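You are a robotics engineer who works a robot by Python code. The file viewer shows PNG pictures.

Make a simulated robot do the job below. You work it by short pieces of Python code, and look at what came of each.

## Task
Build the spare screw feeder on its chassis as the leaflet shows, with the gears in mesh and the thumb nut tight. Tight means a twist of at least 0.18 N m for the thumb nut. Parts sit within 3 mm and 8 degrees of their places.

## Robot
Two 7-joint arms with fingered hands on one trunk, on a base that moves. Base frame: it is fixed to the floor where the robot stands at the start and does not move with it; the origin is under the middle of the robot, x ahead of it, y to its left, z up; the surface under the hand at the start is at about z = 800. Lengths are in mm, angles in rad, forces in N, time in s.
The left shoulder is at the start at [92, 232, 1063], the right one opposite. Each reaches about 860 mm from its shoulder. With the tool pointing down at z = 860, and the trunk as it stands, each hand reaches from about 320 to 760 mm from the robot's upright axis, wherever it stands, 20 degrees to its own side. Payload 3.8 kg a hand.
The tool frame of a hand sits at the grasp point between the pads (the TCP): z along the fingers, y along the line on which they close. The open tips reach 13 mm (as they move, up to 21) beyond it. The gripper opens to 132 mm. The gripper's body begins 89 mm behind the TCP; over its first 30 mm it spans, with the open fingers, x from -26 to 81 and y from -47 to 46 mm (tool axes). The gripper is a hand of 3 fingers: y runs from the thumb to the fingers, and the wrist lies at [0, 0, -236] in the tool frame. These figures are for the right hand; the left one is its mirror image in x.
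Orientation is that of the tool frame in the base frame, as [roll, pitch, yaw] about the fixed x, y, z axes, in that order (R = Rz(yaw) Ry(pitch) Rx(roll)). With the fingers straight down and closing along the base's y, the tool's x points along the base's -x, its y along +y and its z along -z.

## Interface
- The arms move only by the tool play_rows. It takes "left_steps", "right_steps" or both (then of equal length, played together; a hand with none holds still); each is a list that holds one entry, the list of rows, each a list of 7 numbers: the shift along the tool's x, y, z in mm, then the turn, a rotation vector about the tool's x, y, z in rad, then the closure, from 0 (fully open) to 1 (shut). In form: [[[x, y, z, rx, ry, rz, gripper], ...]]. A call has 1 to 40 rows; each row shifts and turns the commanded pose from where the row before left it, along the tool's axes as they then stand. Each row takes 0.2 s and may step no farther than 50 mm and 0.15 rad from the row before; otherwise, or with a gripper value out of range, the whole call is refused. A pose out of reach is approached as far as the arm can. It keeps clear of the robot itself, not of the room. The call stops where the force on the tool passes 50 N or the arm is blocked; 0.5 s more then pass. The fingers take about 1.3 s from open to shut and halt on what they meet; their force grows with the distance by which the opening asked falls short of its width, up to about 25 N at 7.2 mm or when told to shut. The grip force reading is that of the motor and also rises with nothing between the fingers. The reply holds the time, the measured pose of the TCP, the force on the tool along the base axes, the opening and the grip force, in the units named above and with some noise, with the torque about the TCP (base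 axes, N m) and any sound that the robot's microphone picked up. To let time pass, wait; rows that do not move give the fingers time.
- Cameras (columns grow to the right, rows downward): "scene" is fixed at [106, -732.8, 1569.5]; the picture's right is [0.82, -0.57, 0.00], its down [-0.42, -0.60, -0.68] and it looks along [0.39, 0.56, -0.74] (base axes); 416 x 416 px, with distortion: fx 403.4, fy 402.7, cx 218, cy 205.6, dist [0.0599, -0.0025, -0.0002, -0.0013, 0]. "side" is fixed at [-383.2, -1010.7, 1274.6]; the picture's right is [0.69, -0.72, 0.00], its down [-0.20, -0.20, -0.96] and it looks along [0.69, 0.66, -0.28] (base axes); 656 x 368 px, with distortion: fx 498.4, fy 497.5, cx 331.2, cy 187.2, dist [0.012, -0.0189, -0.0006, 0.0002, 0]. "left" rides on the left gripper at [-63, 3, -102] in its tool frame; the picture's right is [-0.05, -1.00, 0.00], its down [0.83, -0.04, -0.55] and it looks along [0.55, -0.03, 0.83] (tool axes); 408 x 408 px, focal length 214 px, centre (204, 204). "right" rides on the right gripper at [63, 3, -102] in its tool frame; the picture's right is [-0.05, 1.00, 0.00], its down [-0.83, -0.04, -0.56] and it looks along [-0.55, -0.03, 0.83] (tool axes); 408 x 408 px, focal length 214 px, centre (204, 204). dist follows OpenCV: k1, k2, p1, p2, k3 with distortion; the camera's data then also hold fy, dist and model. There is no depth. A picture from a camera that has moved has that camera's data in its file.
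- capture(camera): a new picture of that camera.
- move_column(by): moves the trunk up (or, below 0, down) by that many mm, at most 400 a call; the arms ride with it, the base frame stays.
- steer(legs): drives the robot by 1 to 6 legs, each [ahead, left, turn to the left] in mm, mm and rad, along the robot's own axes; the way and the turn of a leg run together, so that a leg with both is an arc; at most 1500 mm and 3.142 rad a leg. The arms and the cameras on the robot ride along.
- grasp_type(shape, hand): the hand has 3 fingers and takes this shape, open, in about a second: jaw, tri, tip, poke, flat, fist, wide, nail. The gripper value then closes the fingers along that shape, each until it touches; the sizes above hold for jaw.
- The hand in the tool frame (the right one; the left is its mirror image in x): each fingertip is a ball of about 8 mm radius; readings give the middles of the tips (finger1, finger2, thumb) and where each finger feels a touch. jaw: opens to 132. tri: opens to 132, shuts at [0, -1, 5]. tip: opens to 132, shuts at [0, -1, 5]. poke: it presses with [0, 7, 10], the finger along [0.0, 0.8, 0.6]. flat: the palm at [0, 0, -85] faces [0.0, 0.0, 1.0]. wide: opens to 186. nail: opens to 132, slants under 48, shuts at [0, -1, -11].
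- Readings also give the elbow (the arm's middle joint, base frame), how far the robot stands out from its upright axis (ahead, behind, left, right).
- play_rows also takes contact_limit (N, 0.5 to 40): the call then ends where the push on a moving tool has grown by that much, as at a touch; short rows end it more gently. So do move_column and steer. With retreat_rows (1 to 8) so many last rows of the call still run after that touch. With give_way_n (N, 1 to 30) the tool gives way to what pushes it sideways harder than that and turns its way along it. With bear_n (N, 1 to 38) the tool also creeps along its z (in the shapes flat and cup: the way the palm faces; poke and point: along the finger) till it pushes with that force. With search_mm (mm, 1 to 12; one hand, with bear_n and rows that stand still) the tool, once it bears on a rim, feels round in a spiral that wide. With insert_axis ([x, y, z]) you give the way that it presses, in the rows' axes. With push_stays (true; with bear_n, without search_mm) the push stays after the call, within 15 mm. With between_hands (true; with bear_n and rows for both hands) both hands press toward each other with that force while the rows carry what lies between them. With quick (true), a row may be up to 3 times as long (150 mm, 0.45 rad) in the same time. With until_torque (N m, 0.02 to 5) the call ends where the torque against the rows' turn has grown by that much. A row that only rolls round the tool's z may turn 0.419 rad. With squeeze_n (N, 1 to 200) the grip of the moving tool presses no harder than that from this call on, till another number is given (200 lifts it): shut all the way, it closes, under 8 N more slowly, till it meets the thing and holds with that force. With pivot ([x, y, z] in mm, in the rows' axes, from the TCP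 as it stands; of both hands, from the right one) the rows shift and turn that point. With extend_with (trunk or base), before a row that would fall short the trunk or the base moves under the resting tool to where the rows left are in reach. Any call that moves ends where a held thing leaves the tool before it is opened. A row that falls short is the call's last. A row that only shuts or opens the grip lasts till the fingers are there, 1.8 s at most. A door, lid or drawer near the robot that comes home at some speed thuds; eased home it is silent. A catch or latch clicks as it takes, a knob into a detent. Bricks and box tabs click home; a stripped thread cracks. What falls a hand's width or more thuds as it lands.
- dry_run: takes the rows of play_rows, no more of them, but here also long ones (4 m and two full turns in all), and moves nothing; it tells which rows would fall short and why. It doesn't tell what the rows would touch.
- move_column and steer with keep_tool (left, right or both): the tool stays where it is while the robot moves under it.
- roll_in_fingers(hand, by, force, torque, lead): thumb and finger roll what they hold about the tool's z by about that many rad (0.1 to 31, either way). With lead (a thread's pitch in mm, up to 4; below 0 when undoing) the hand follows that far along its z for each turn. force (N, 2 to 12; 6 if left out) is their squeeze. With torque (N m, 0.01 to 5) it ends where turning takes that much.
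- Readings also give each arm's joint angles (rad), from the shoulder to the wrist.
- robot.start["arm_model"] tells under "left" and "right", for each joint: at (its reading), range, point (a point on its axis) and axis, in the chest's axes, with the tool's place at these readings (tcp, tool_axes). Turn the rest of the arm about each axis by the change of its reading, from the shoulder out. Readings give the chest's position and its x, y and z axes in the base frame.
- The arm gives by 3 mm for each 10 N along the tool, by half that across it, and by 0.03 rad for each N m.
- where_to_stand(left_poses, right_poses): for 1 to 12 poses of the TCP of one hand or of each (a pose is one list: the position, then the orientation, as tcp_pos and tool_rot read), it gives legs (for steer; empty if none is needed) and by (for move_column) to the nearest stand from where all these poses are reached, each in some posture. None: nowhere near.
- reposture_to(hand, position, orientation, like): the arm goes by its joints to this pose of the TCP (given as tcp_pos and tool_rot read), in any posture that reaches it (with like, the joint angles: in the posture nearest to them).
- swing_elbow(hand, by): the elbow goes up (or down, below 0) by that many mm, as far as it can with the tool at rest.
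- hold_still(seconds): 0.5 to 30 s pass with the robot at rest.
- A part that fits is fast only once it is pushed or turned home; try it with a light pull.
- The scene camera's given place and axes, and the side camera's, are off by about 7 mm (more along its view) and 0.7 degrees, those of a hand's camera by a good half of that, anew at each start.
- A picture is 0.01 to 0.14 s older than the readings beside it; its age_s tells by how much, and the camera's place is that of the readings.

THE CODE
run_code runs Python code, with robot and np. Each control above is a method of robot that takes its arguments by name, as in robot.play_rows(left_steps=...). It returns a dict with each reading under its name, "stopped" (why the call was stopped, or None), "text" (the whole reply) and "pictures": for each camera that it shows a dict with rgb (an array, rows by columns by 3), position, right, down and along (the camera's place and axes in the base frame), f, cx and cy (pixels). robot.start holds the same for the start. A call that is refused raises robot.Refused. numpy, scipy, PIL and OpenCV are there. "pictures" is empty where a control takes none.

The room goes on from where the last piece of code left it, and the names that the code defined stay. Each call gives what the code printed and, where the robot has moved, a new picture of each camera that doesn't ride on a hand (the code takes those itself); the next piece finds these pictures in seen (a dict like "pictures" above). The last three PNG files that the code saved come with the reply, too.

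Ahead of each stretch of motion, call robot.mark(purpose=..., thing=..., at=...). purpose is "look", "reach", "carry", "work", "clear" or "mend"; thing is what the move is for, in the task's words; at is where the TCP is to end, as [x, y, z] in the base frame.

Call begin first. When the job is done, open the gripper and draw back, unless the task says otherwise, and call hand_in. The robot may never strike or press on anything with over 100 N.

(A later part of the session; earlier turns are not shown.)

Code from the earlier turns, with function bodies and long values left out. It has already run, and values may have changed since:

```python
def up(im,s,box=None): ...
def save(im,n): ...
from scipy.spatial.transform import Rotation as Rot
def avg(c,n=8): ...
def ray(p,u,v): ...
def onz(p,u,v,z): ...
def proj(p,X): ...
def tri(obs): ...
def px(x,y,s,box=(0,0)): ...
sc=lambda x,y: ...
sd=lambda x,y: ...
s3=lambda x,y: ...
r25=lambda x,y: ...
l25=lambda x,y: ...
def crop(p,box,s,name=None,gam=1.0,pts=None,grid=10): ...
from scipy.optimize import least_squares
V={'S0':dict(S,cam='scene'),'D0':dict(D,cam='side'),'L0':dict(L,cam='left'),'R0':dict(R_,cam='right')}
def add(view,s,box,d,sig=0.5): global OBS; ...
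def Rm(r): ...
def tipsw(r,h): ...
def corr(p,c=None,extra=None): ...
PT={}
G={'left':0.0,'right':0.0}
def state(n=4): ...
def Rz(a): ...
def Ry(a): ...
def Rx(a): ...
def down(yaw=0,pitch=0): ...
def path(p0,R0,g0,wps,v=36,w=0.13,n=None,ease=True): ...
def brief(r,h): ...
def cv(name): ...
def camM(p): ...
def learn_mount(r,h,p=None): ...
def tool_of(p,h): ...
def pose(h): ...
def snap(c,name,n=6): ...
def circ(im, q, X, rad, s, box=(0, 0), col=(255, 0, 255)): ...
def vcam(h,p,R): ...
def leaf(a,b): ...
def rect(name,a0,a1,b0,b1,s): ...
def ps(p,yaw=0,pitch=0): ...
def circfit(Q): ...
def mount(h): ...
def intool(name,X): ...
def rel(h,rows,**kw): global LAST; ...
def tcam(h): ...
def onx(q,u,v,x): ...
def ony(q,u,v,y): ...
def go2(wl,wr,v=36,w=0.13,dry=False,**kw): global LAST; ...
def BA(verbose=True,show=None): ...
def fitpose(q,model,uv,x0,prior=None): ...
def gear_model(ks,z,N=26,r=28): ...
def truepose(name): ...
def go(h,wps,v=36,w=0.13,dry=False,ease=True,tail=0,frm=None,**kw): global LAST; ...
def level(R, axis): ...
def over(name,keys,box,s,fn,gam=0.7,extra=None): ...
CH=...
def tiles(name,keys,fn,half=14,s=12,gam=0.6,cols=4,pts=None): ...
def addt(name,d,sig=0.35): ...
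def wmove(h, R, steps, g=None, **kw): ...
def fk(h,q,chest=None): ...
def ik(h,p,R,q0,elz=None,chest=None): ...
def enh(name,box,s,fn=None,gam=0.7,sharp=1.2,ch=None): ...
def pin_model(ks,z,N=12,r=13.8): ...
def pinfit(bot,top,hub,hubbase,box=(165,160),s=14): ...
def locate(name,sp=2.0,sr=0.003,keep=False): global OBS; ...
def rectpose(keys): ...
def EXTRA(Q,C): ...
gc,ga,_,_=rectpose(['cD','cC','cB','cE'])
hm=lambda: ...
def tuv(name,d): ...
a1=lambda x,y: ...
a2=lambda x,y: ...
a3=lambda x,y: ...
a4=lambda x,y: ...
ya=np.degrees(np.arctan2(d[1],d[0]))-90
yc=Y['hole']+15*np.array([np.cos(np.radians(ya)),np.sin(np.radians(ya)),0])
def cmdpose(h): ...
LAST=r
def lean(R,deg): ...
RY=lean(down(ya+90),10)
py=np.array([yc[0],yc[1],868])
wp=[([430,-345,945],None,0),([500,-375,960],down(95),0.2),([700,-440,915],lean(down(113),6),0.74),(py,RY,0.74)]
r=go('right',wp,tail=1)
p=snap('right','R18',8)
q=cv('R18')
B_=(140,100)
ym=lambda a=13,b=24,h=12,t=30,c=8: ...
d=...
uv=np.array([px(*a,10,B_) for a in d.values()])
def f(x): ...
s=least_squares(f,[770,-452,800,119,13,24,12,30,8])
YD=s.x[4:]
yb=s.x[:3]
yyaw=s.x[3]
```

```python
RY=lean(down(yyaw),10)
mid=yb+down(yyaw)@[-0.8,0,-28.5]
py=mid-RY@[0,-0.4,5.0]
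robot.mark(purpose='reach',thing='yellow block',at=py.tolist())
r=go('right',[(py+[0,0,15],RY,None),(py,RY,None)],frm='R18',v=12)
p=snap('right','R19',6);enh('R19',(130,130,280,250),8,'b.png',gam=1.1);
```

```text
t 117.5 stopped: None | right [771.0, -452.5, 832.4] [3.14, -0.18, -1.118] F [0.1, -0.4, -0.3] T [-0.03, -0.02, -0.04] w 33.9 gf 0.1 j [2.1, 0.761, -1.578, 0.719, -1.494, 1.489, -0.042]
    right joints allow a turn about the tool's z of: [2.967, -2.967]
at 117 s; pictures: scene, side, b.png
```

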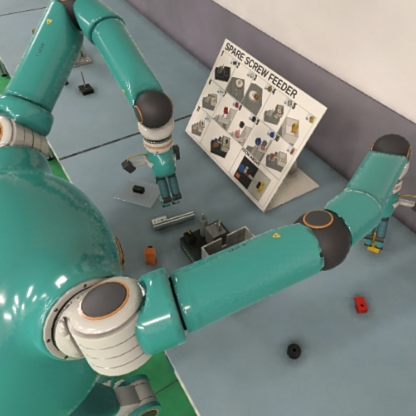

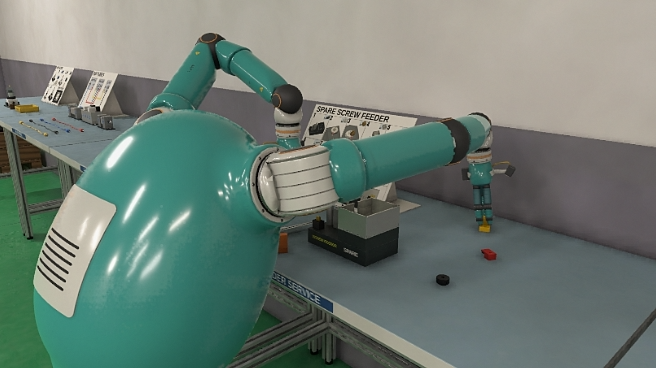

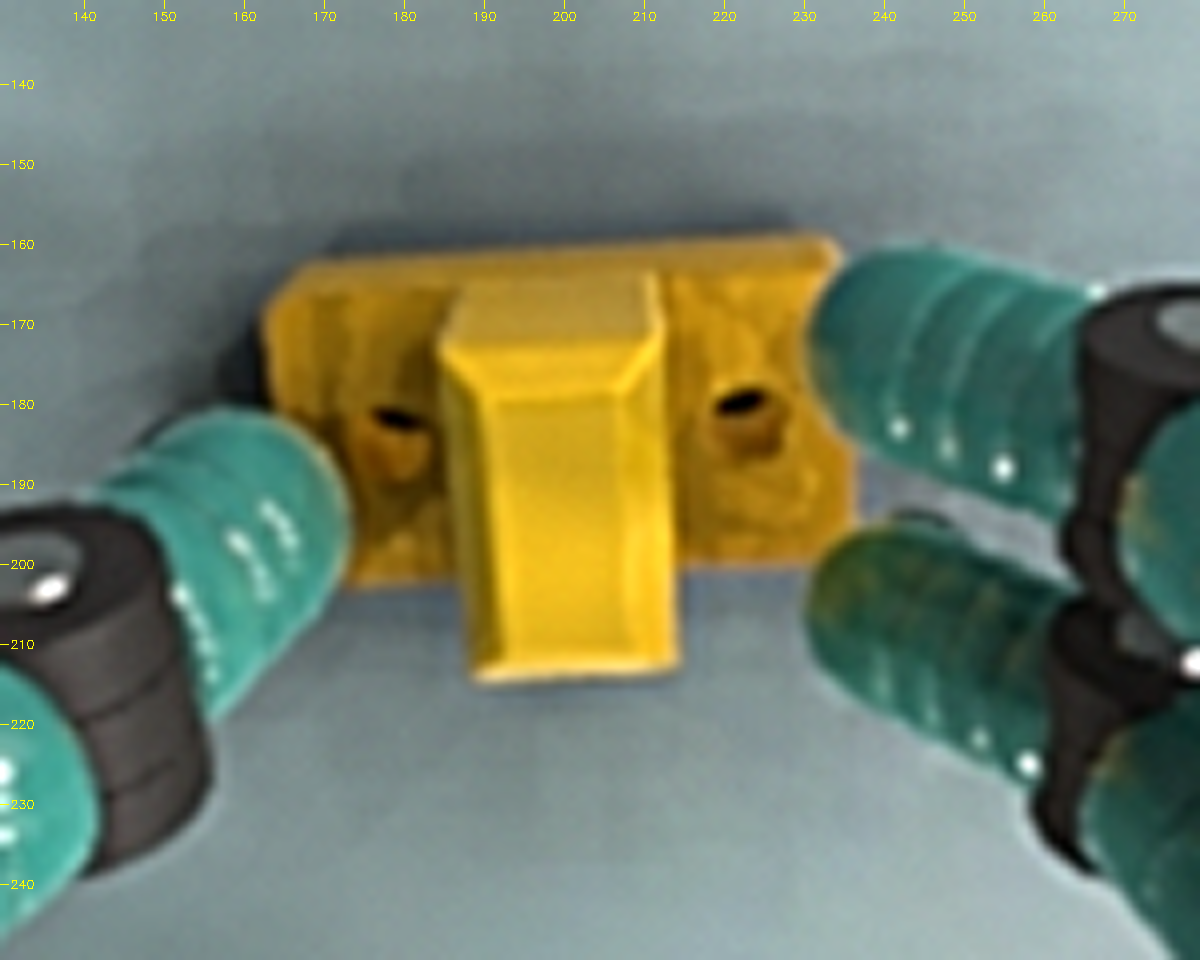

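```python
YM=ym(*YD)
def yfit(d,box,s,x0=None):
    R0,t0=x0 or (RY.T@down(yyaw),RY.T@(yb-py))
    Rg,tg=fitpose(tcam('right'),[YM[k] for k in d],[px(*a,s,box) for a in d.values()],(R0,t0));print(tg.round(2),np.degrees(Rot.from_matrix(Rg).as_rotvec()).round(2));return Rg,tg
Rg,tg=yfit(dict(b1=(261,322),t1=(437,348),t2=(663,338),t3=(680,672),t4=(472,683),g1=(305,265),g2=(828,233),o1=(390,446),o2=(747,427),b3=(857,558)),(130,130),8)
print([ (Rg.T@(np.array(t)-tg)).round(1) for t in LAST['right_fingertips']])
```

```text
res [0.5, -1.8, -0.1, 0.7, -0.2, 0.1, 0.1, -0.7, 0.0, -0.4, -1.0, 0.4, 0.3, -0.2, -0.2, 0.5, 0.5, -0.1, -0.1, 0.6] sd [0.4 0.5 0.3] [0.35 0.18 0.62]
[-5.33 -0.68 35.11] [ -0.19 -11.37  -0.88]
[array([ 10.1,  26.6, -32.8]), array([-12.7,  26.1, -28.4]), array([ -0.3, -24.8, -31.6])]
at 117 s; pictures: none, as the robot has not moved
```

```python
r=rel('right',[[0.3,0,1.3,0,0,0,0.74],[0,0,0,0,0,0,0.8],[0,0,0,0,0,0,1]],squeeze_n=10);print(r['right_fingertips'])
p=snap('right','R20',6);enh('R20',(130,130,280,250),8,'b.png',gam=1.1);
```

```text
t 119.5 stopped: None | right [771.8, -452.3, 832.2] [3.14, -0.18, -1.118] F [0.5, 0.1, 0.1] T [0.0, -0.03, 0.0] w 13.4 gf 10.3 j [2.098, 0.759, -1.578, 0.712, -1.494, 1.487, -0.045]
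    right_mean force: [-0.11, -0.16, 0.21]
    right_touch: [[12.4, 8.3, 5.2], [-11.0, 7.5, 4.8], [0.0, -8.2, 3.5]]
    right joints allow a turn about the tool's z of: [2.967, -2.967]
[[12.1, 13.9, 5.1], [-13.0, 14.1, 4.7], [-0.1, -14.2, 3.7]]
at 120 s; pictures: scene, side, b.png
```

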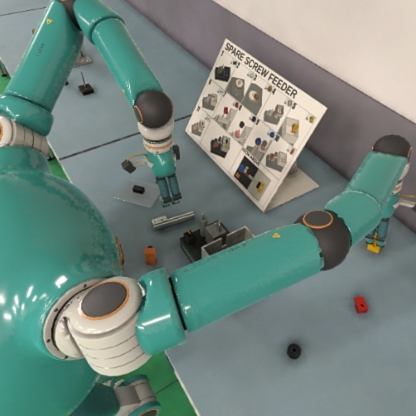

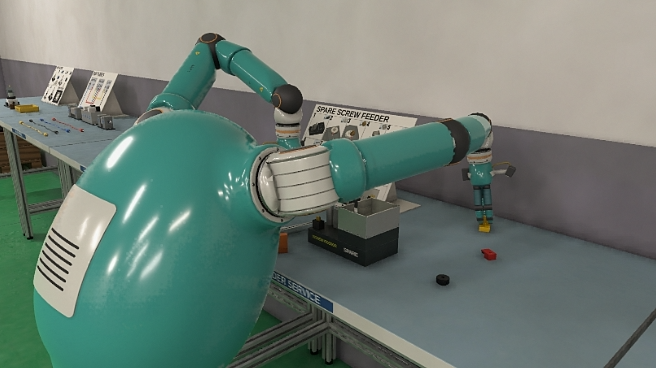

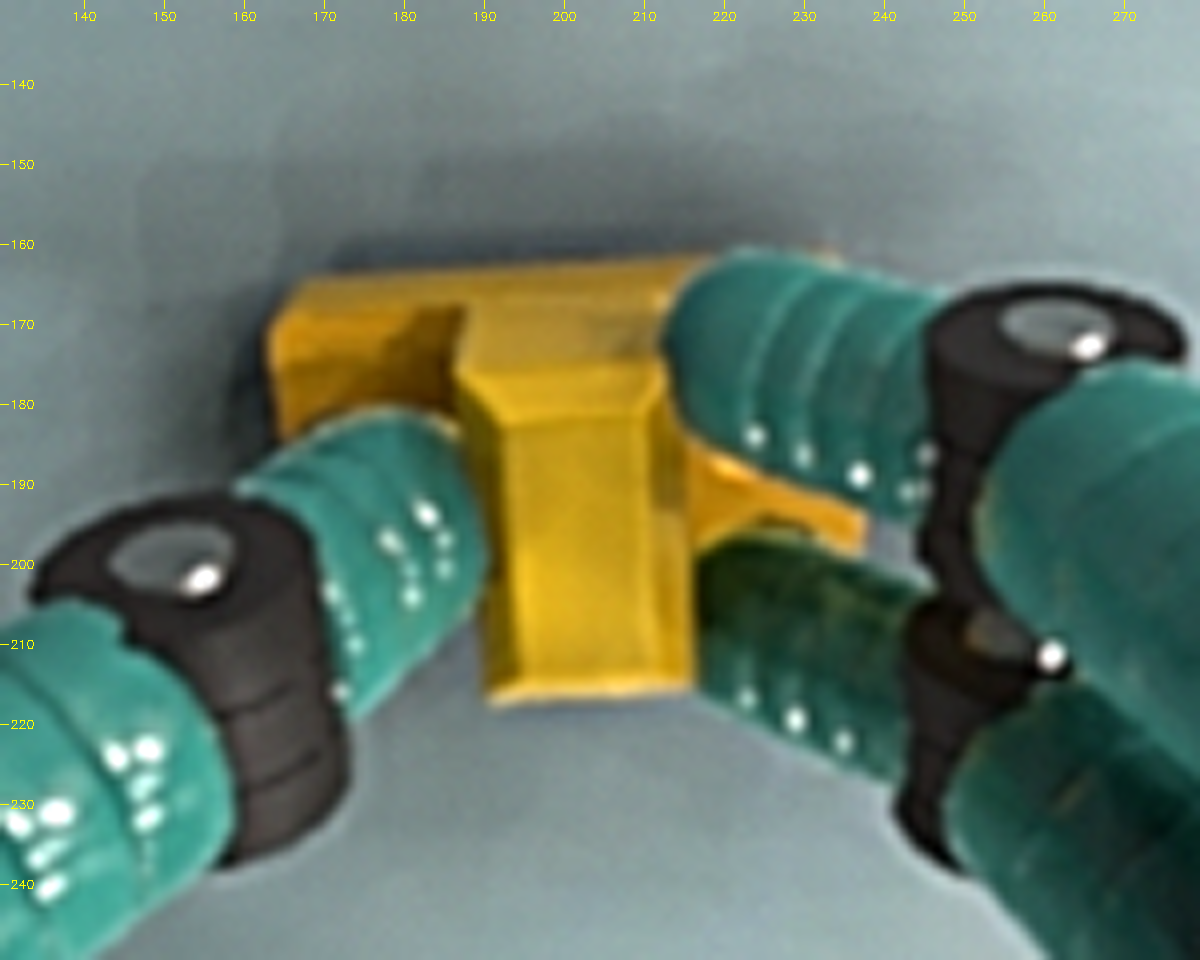

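```python
Rg,tg=yfit(dict(b1=(265,328),t1=(455,376),t2=(668,364),t3=(695,692),t4=(488,707),g1=(303,281),g2=(838,248),b3=(868,556)),(130,130),8)
Xc=np.array([np.sin(np.radians(ga)),-np.cos(np.radians(ga)),0]);Yc=np.array([np.cos(np.radians(ga)),np.sin(np.radians(ga)),0]);Z=np.array([0,0,1.])
for k,(a,b) in dict(H1=(-42,54),H2=(42,54),H3=(42,-54),H4=(-42,-54)).items(): PT[k]=gc+a*Xc+b*Yc+50.3*Z
PT['Hp1']=gc+17.6*Xc+15*Yc+16.2*Z;PT['Hp2']=gc+17.6*Xc-15*Yc+16.2*Z;ypins=(PT['Hp1']+PT['Hp2'])/2
Rt=lean(down(ga+90),10);pt=ypins+[0,0,12]-Rt@tg;print(pt)
p0,R0=pose('right')
wp=[(p0+[0,0,25],None,None),([720,-440,925],lean(down(110),10),None),([520,-385,985],lean(down(95),10),None),(pt+[0,0,45],Rt,None),(pt,Rt,None)]
go('right',wp+[(pt-[0,0,28],None,None)],v=32,dry=True)
robot.mark(purpose='carry',thing='yellow block',at=pt.tolist())
r=go('right',wp,v=32);print(r['right_fingertips'])
p=snap('right','R21',8);over('R21',CH+['cA','cCb','H1','H2','H3','H4','Hp1','Hp2'],(30,40,380,340),3.5,'a.png',0.8);
```

```text
res [0.8, -0.0, -0.9, 0.6, 0.9, -0.1, 0.1, -0.4, -0.2, -0.4, -0.3, 0.3, -0.0, -0.9, -0.1, 2.5] sd [0.5 0.6 0.4] [0.38 0.18 0.66]
[-5.82 -0.09 33.6 ] [  0.43 -10.24  -1.22]
[ 428.36586017 -361.36580114  930.13743833]
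17 every row is in reach
right fingertips at the last pose, as now bent (base frame): [[414.0, -373.0, 900.0], [415.0, -350.0, 896.0], [443.0, -363.0, 900.0]]
t 123.2 stopped: None | right [428.9, -361.0, 930.9] [3.137, -0.166, -1.622] F [-0.3, 1.3, -0.1] T [0.03, 0.0, 0.05] w 12.7 gf 9.9 j [2.44, 1.239, -1.532, 2.258, -1.155, 1.595, 1.541]
    right_touch: [[11.5, 8.2, 4.6], [-10.9, 7.8, 4.8], [0.7, -8.1, 4.2]]
    right joints allow a turn about the tool's z of: [1.571, -4.712]
[[12.1, 13.9, 5.1], [-13.0, 14.1, 4.7], [0.0, -13.9, 3.4]]
at 123 s; pictures: scene, side, a.png
```

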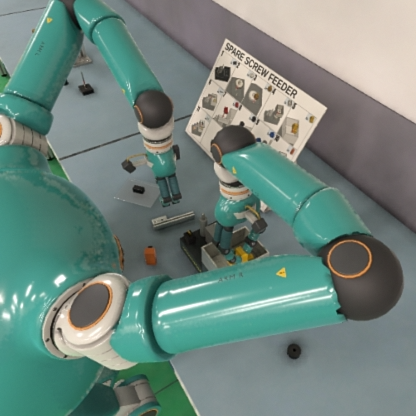

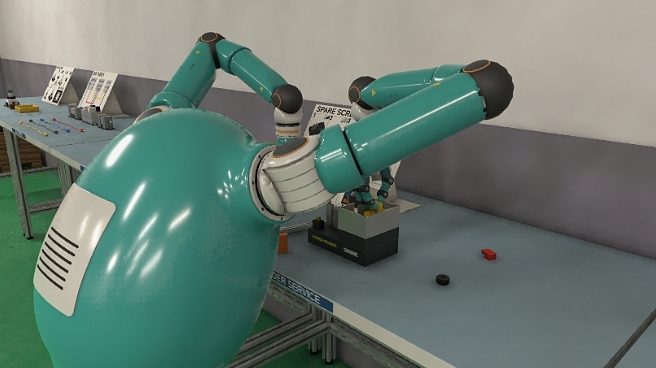

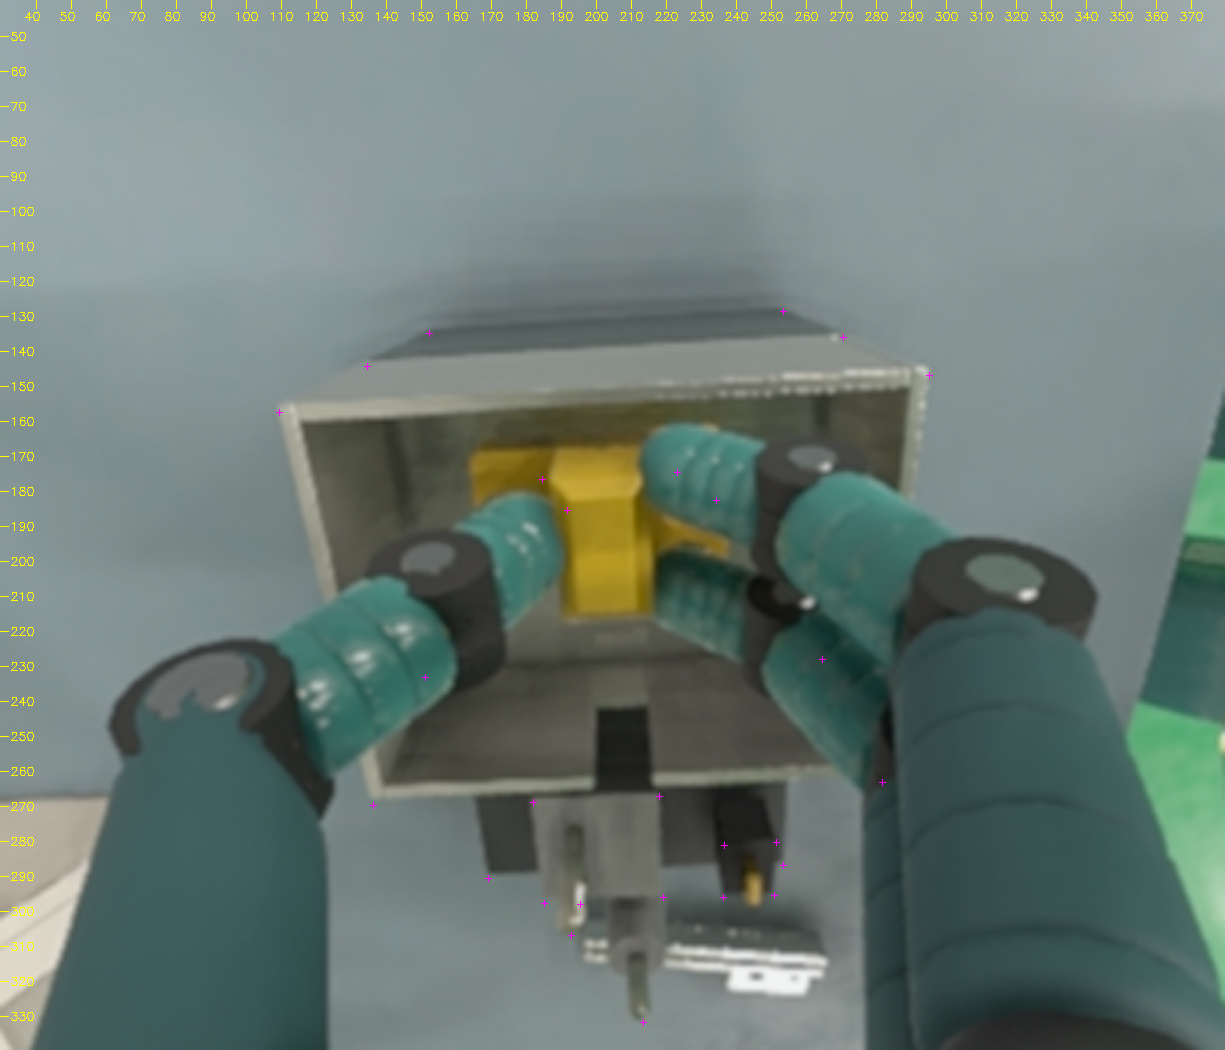

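```python
tiles('R16',['H1','H2','H3','H4','Hp1','Hp2','cA','cCb'],'a.png',cols=4,half=12,s=12,gam=0.8)
tiles('R21',['H1','H2','H3','cA','cCb','cH','post','stud'],'b.png',cols=4,half=12,s=12,gam=0.8)
enh('R21',(130,130,280,250),8,'c.png',gam=0.8);
```

```text
at 123 s; pictures: a.png, b.png, c.png
```

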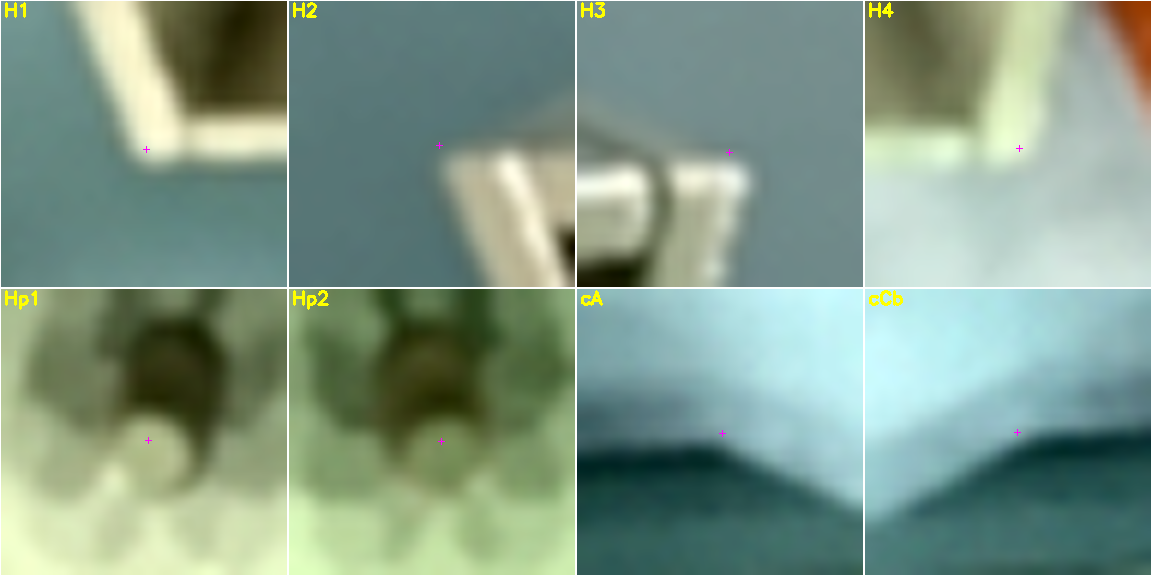

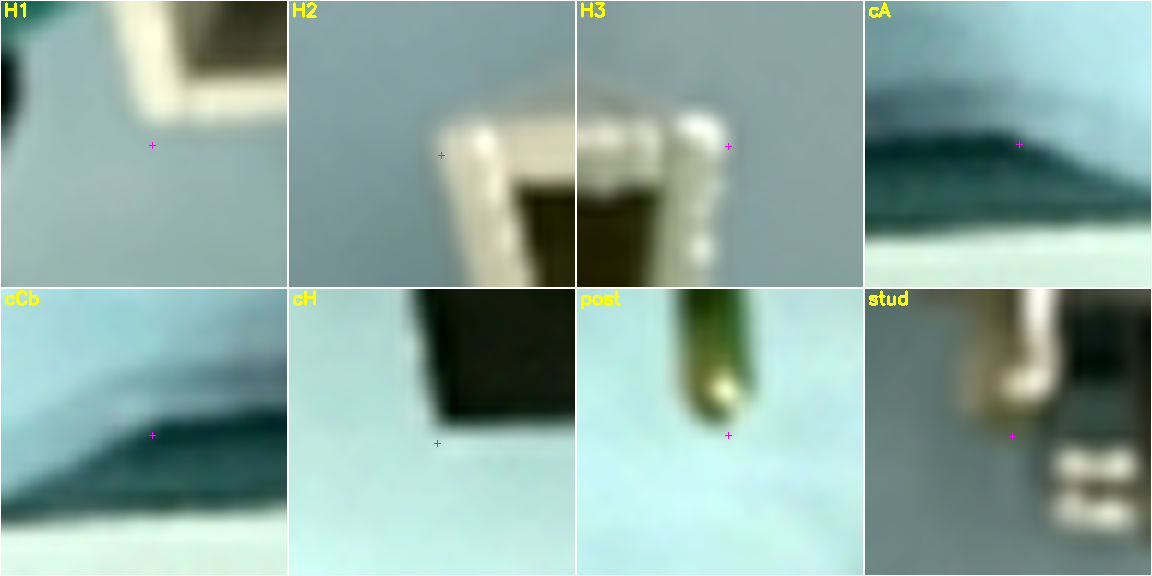

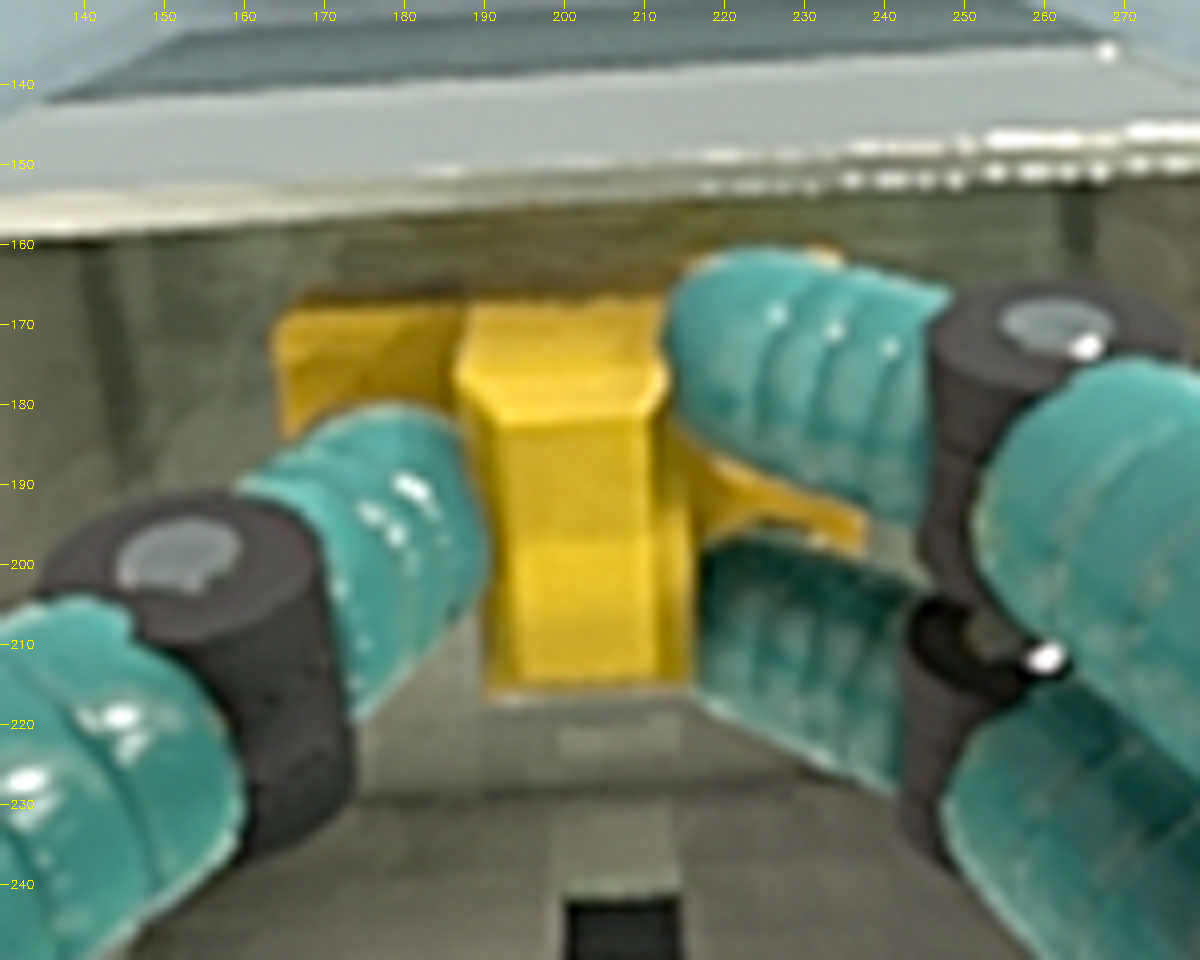

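```python
addt('R16',dict(H1=(134,168),H2=(436,153),H3=(752,163),H4=(1029,167),cA=(712,443),cCb=(1026,436)),0.45);locate('R16')
q=cv('R16')
def chas(X): X=np.array(X)-gc;return np.array([X@Xc,X@Yc,X[2]]).round(2)
for k,t,b in [('Hp1',(156,453),(174,366)),('Hp2',(443,452),(430,370))]:
    print(k,[chas(onz(q,*tuv('R16',{k:t})[0],gc[2]+z)) for z in(15,17,19)],[chas(onz(q,*tuv('R16',{k:b})[0],gc[2]+z)) for z in(2,3,4)])
addt('R21',dict(H1=(142,125),H2=(434,124),H3=(726,113),cA=(1010,132),cCb=(147,421),cH=(440,425),post=(717,412),stud=(1006,415)),0.45);locate('R21')
pT,RT=truepose('R21');Rw=RT@Rg
print('holes',[chas(pT+RT@(tg+Rg@[0,y,0])) for y in(-15,15)],'axis',Rw[:,2].round(3))
```

```text
R16 offs [ 0.14  0.11 -0.08] [ 0.23 -0.16 -1.04] {'H1': [0.7, -0.1], 'H2': [-0.2, -0.0], 'H3': [-0.2, 0.1], 'H4': [-0.0, 0.0], 'cA': [1.3, -0.1], 'cCb': [-0.7, 0.1]}
Hp1 [array([16.96, 14.98, 15.  ]), array([17.69, 14.65, 17.  ]), array([18.43, 14.33, 19.  ])] [array([17.17, 15.39,  2.  ]), array([17.51, 15.24,  3.  ]), array([17.84, 15.09,  4.  ])]
Hp2 [array([ 17.15, -14.85,  15.  ]), array([ 17.88, -14.7 ,  17.  ]), array([ 18.61, -14.56,  19.  ])] [array([ 17.16, -15.11,   2.  ]), array([ 17.49, -15.04,   3.  ]), array([ 17.83, -14.97,   4.  ])]
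R21 offs [-0.02  0.04 -0.02] [-0.18  1.36  0.57] {'H1': [0.3, -0.3], 'H2': [-0.1, 0.1], 'H3': [-0.4, 0.3], 'cA': [0.4, -0.4], 'cCb': [0.0, -0.3], 'cH': [-0.6, 0.4], 'post': [0.5, 0.3], 'stud': [-0.0, -0.1]}
holes [array([16.47, 15.92, 28.8 ]), array([ 17.13, -14.07,  28.74])] axis [ 0.002  0.01  -1.   ]
at 123 s; pictures: none, as the robot has not moved
```

```python
Rt=Rz(-0.6)@RT;c0=pT+RT@tg;c1=gc+17.45*Xc+0*Yc+Z*19;pt=c1-Rt@tg
robot.mark(purpose='carry',thing='yellow block',at=(pt-16*Z).tolist())
r=go('right',[(pt,Rt,None),(pt-18*Z,Rt,None)],frm='R21',v=2.5,ease=False,contact_limit=5);print(pose('right')[0],pt-16*Z)
p=snap('right','R22',6);over('R22',['H1','H2','H3','H4','cA','cCb'],(80,110,330,300),5,'a.png',0.8);
```

```text
t 125.9 stopped: None | right [428.6, -363.2, 901.6] [3.137, -0.169, -1.629] F [0.5, -0.4, -0.1] T [0.03, -0.01, -0.03] w 12.7 gf 10.0 j [2.384, 1.229, -1.555, 2.29, -1.225, 1.552, 1.578]
    right_touch: [[11.6, 8.0, 5.6], [-10.7, 8.1, 5.6], [0.1, -8.3, 3.8]]
    right joints allow a turn about the tool's z of: [1.396, -4.712]
[ 428.00215251 -361.98727579  902.52914701] [ 428.49895819 -361.41582286  904.93759913]
at 126 s; pictures: scene, side, a.png
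```

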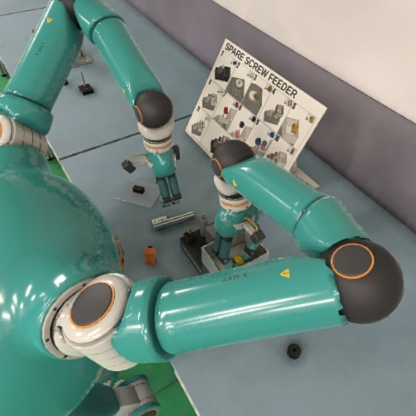

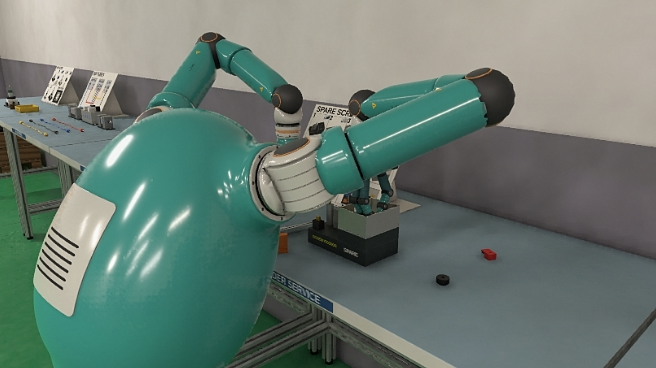

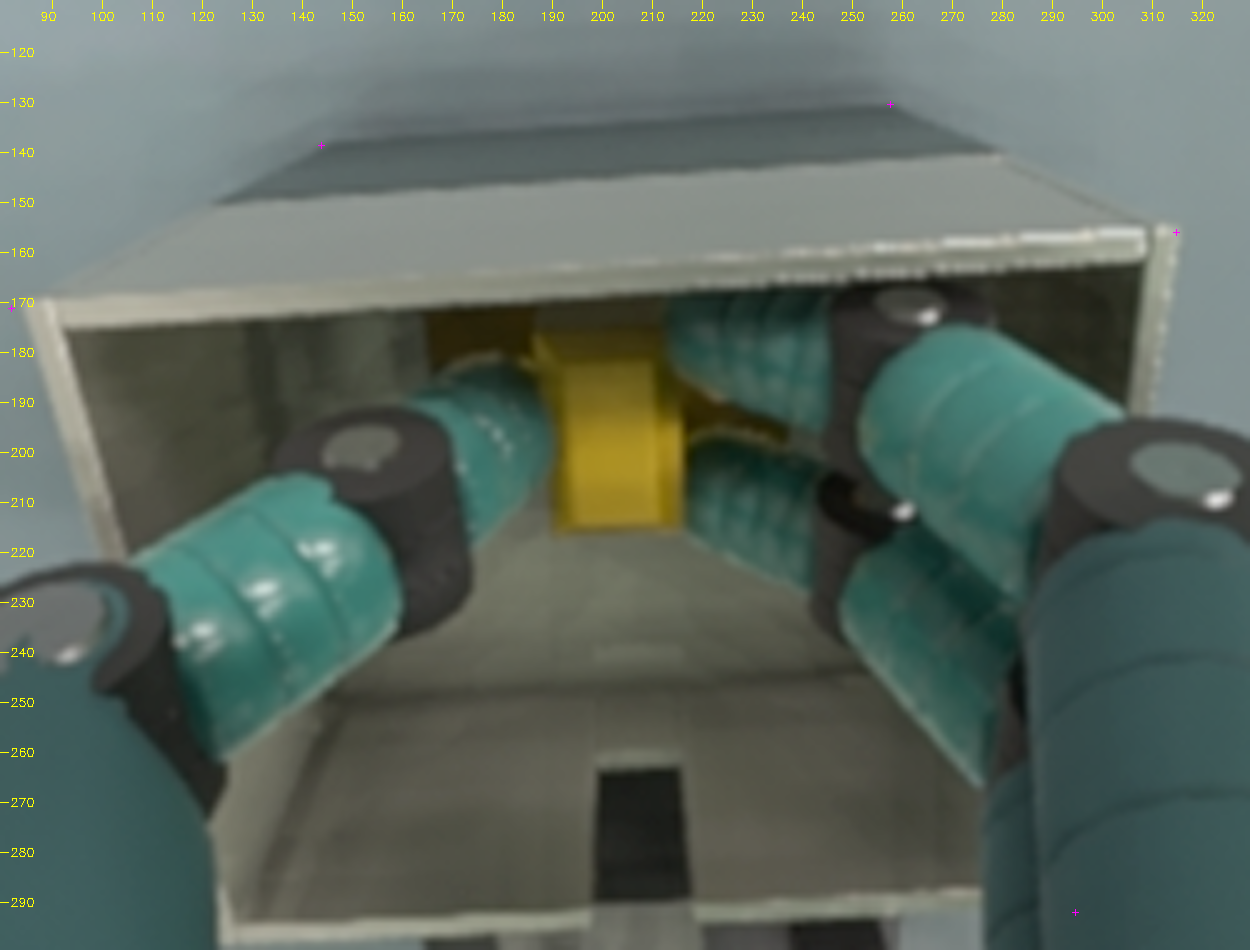

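```python
ax=(Rt.T@np.array([0,0,-1.])).tolist()
robot.mark(purpose='work',thing='yellow block',at=[428.5,-362,900])
r=wmove('right',Rt,[[0,0,-1.5]]*5,contact_limit=7);print(pose('right')[0])
```

```text
t 127.2 stopped: stopped in row 4 (right hand): the force on the tool changed by as much as was asked; the commanded pose now lies on the row's line, as far along as the tool got | right [427.8, -361.8, 901.9] [3.137, -0.169, -1.629] F [-0.4, -0.1, 1.4] T [-0.05, 0.02, -0.03] w 12.8 gf 10.1 j [2.381, 1.227, -1.553, 2.292, -1.227, 1.552, 1.58]
    right_touch: [[12.1, 7.9, 4.8], [-11.7, 7.5, 5.3], [0.2, -8.2, 3.6]]
    right joints allow a turn about the tool's z of: [1.396, -4.712]
    stopped in row 4 (right hand): the force on the tool changed by as much as was asked; the commanded pose now lies on the row's line, as far along as the tool got
[ 427.929289   -362.77163537  902.69637088]
at 127 s; pictures: scene, side
```

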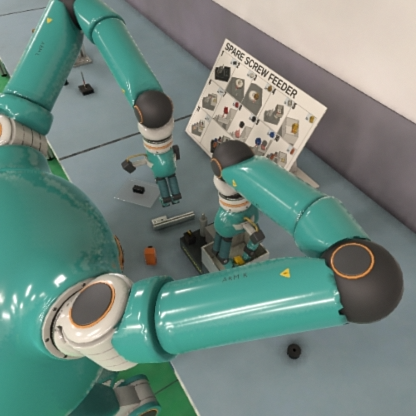

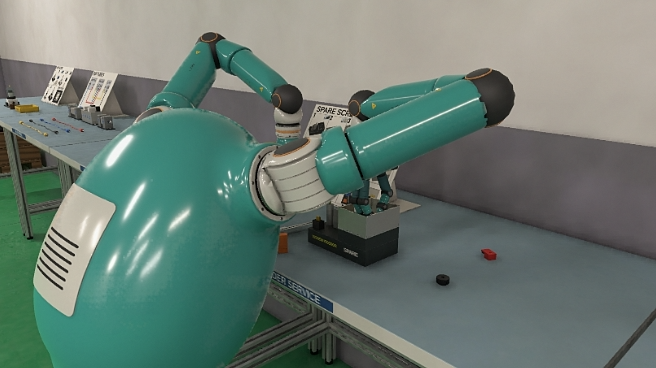

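```python
p0,R0=pose('right')
robot.mark(purpose='clear',thing='yellow block',at=[430,-366,965])
r=rel('right',[[0,0,0,0,0,0,0.82]])
r=go('right',[(p0+[0,0,25],None,0.8),([432,-368,965],lean(down(92),6),0.72)],v=22)
p=snap('right','R23',6);over('R23',['H1','H2','H3','H4','Hp1','Hp2'],(110,90,300,260),6.5,'a.png',0.9)
enh('R13',(305,10,385,70),14,'b.png',gam=1);
```

```text
t 128.4 stopped: None | right [428.0, -361.6, 901.4] [3.137, -0.167, -1.629] F [0.1, -0.3, -0.1] T [0.01, 0.03, -0.01] w 23.2 gf 0.1 j [2.381, 1.227, -1.553, 2.292, -1.227, 1.55, 1.581]
    right_mean force: [0.12, 0.21, 0.9]
    right joints allow a turn about the tool's z of: [1.396, -4.712]
t 129.6 stopped: None | right [432.9, -368.4, 964.5] [3.138, -0.103, -1.544] F [0.4, -0.2, -0.6] T [0.0, -0.01, 0.0] w 36.6 gf 0.1 j [2.452, 1.318, -1.44, 2.231, -1.093, 1.641, 1.4]
    right joints allow a turn about the tool's z of: [1.745, -4.538]
at 130 s; pictures: scene, side, a.png, b.png
```

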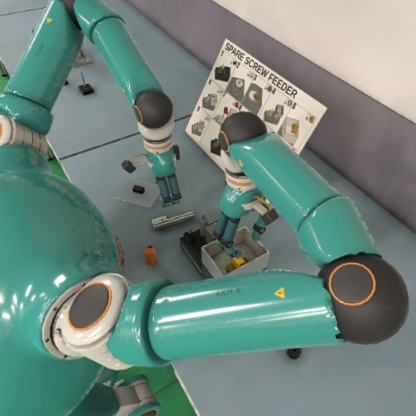

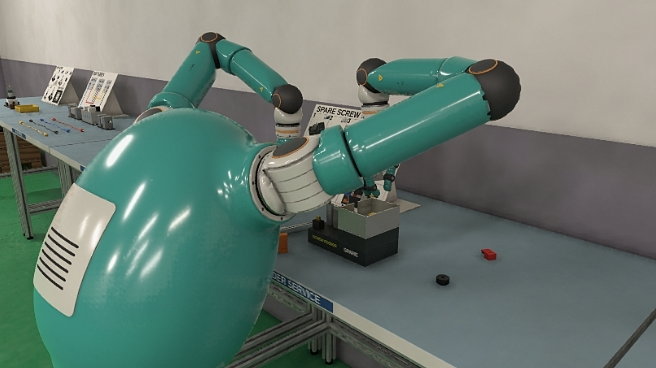

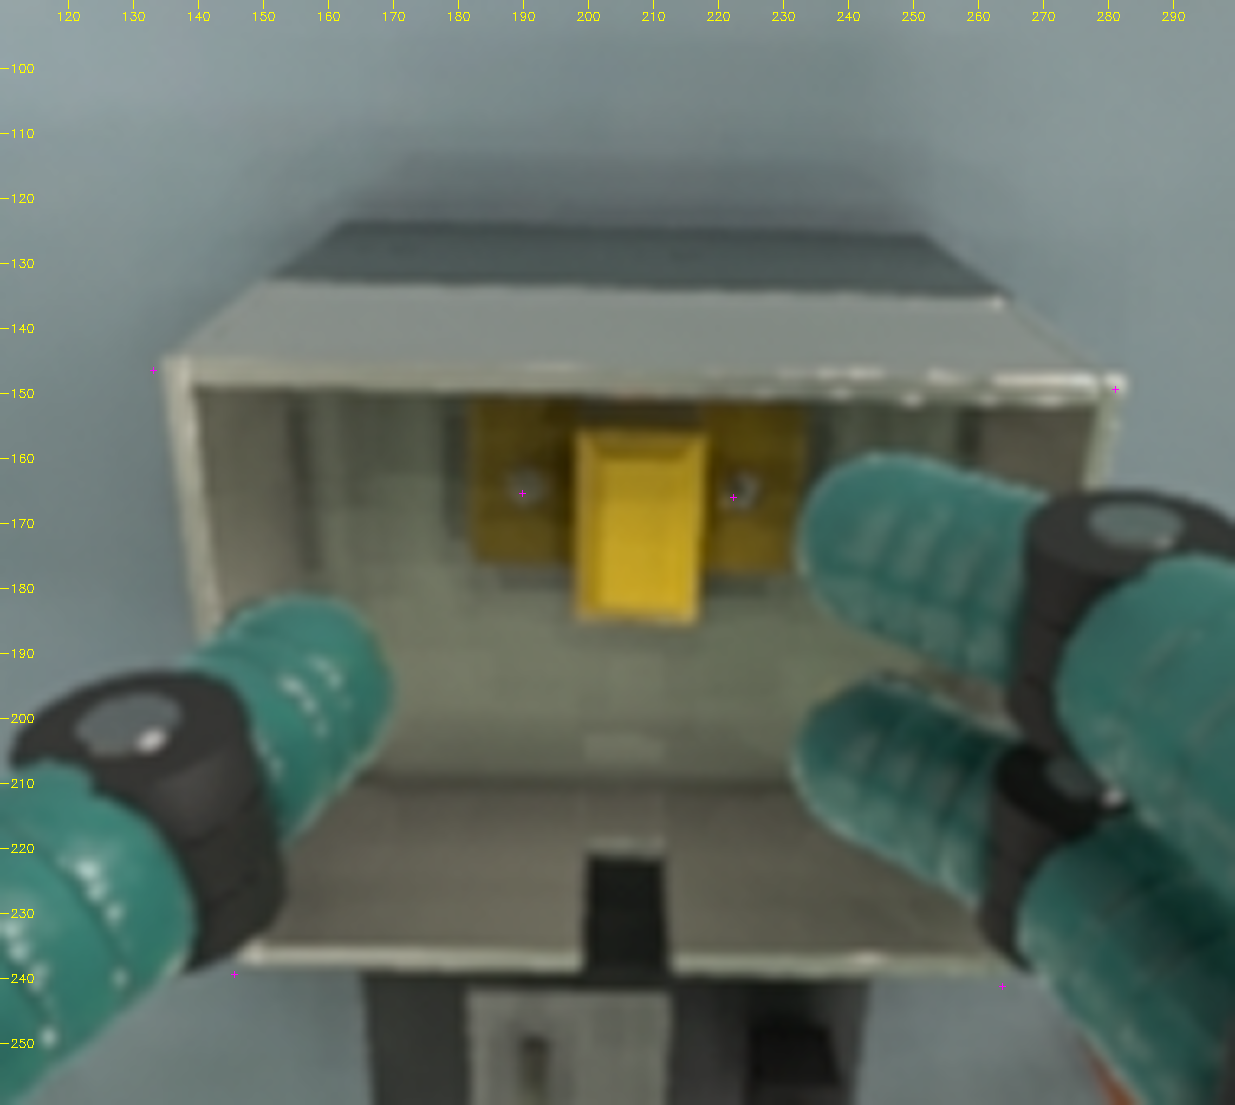

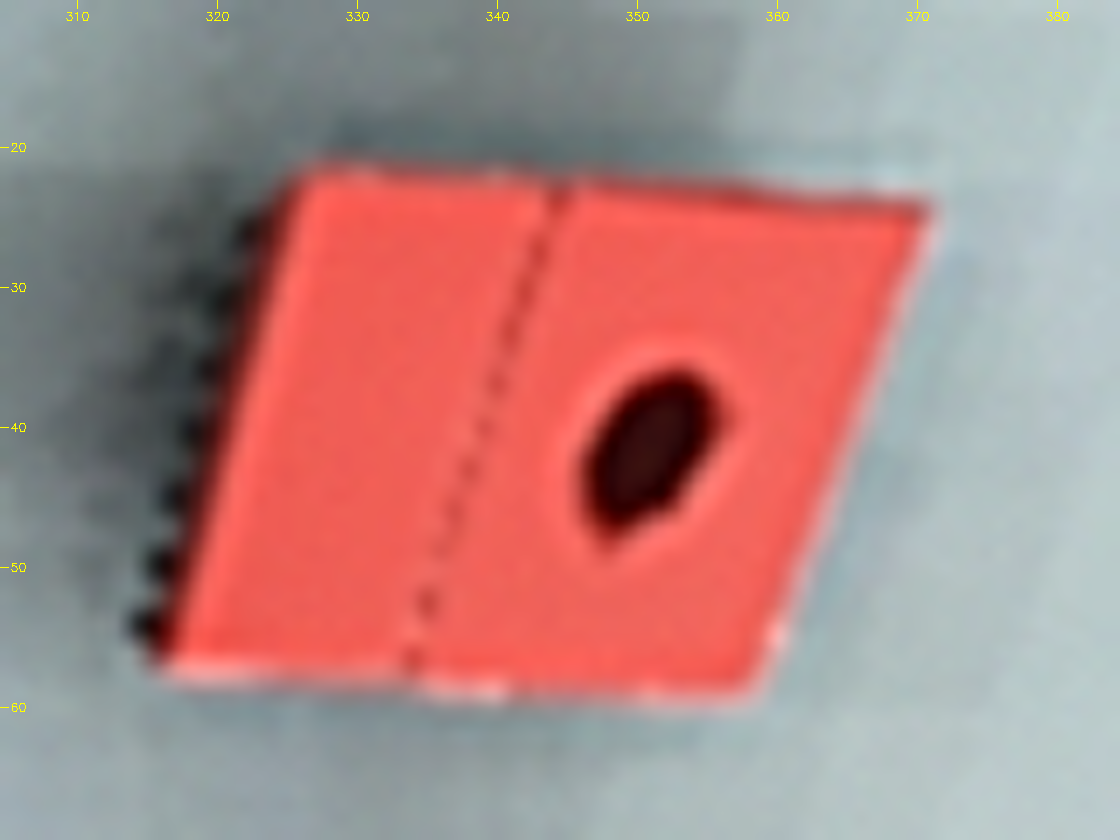

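```python
q=cv('R13');RQ=np.array([onz(q,*px(*a,14,(305,10)),813.5) for a in [(308,168),(940,200),(758,706),(165,680),(655,455),(565,178),(408,690)]]);print(RQ.round(1))
d=RQ[0]-RQ[1]+RQ[3]-RQ[2];ra=np.degrees(np.arctan2(d[1],d[0]));print(ra,np.linalg.norm(d)/2,np.linalg.norm(RQ[1]-RQ[2]));rc=RQ[:4].mean(0);print(rc)
p=snap('left','L26',8);print(p['tcp'])
crop(p,(180,85,240,215),9,'a.png',1.1);crop(V['L0'],(270,95,350,195),11,'b.png',1.0);
```

```text
[[ 628.4 -534.9  813.5]
 [ 613.4 -561.9  813.5]
 [ 595.7 -552.3  813.5]
 [ 610.8 -525.1  813.5]
 [ 609.2 -548.6  813.5]
 [ 622.4 -545.9  813.5]
 [ 604.7 -536.2  813.5]]
61.03890047191369 30.960767232452092 20.11523924820995
[ 612.08204272 -543.5574947   813.5       ]
[ 400.34806356 -109.20130541  899.70513237]
at 130 s; pictures: a.png, b.png
```

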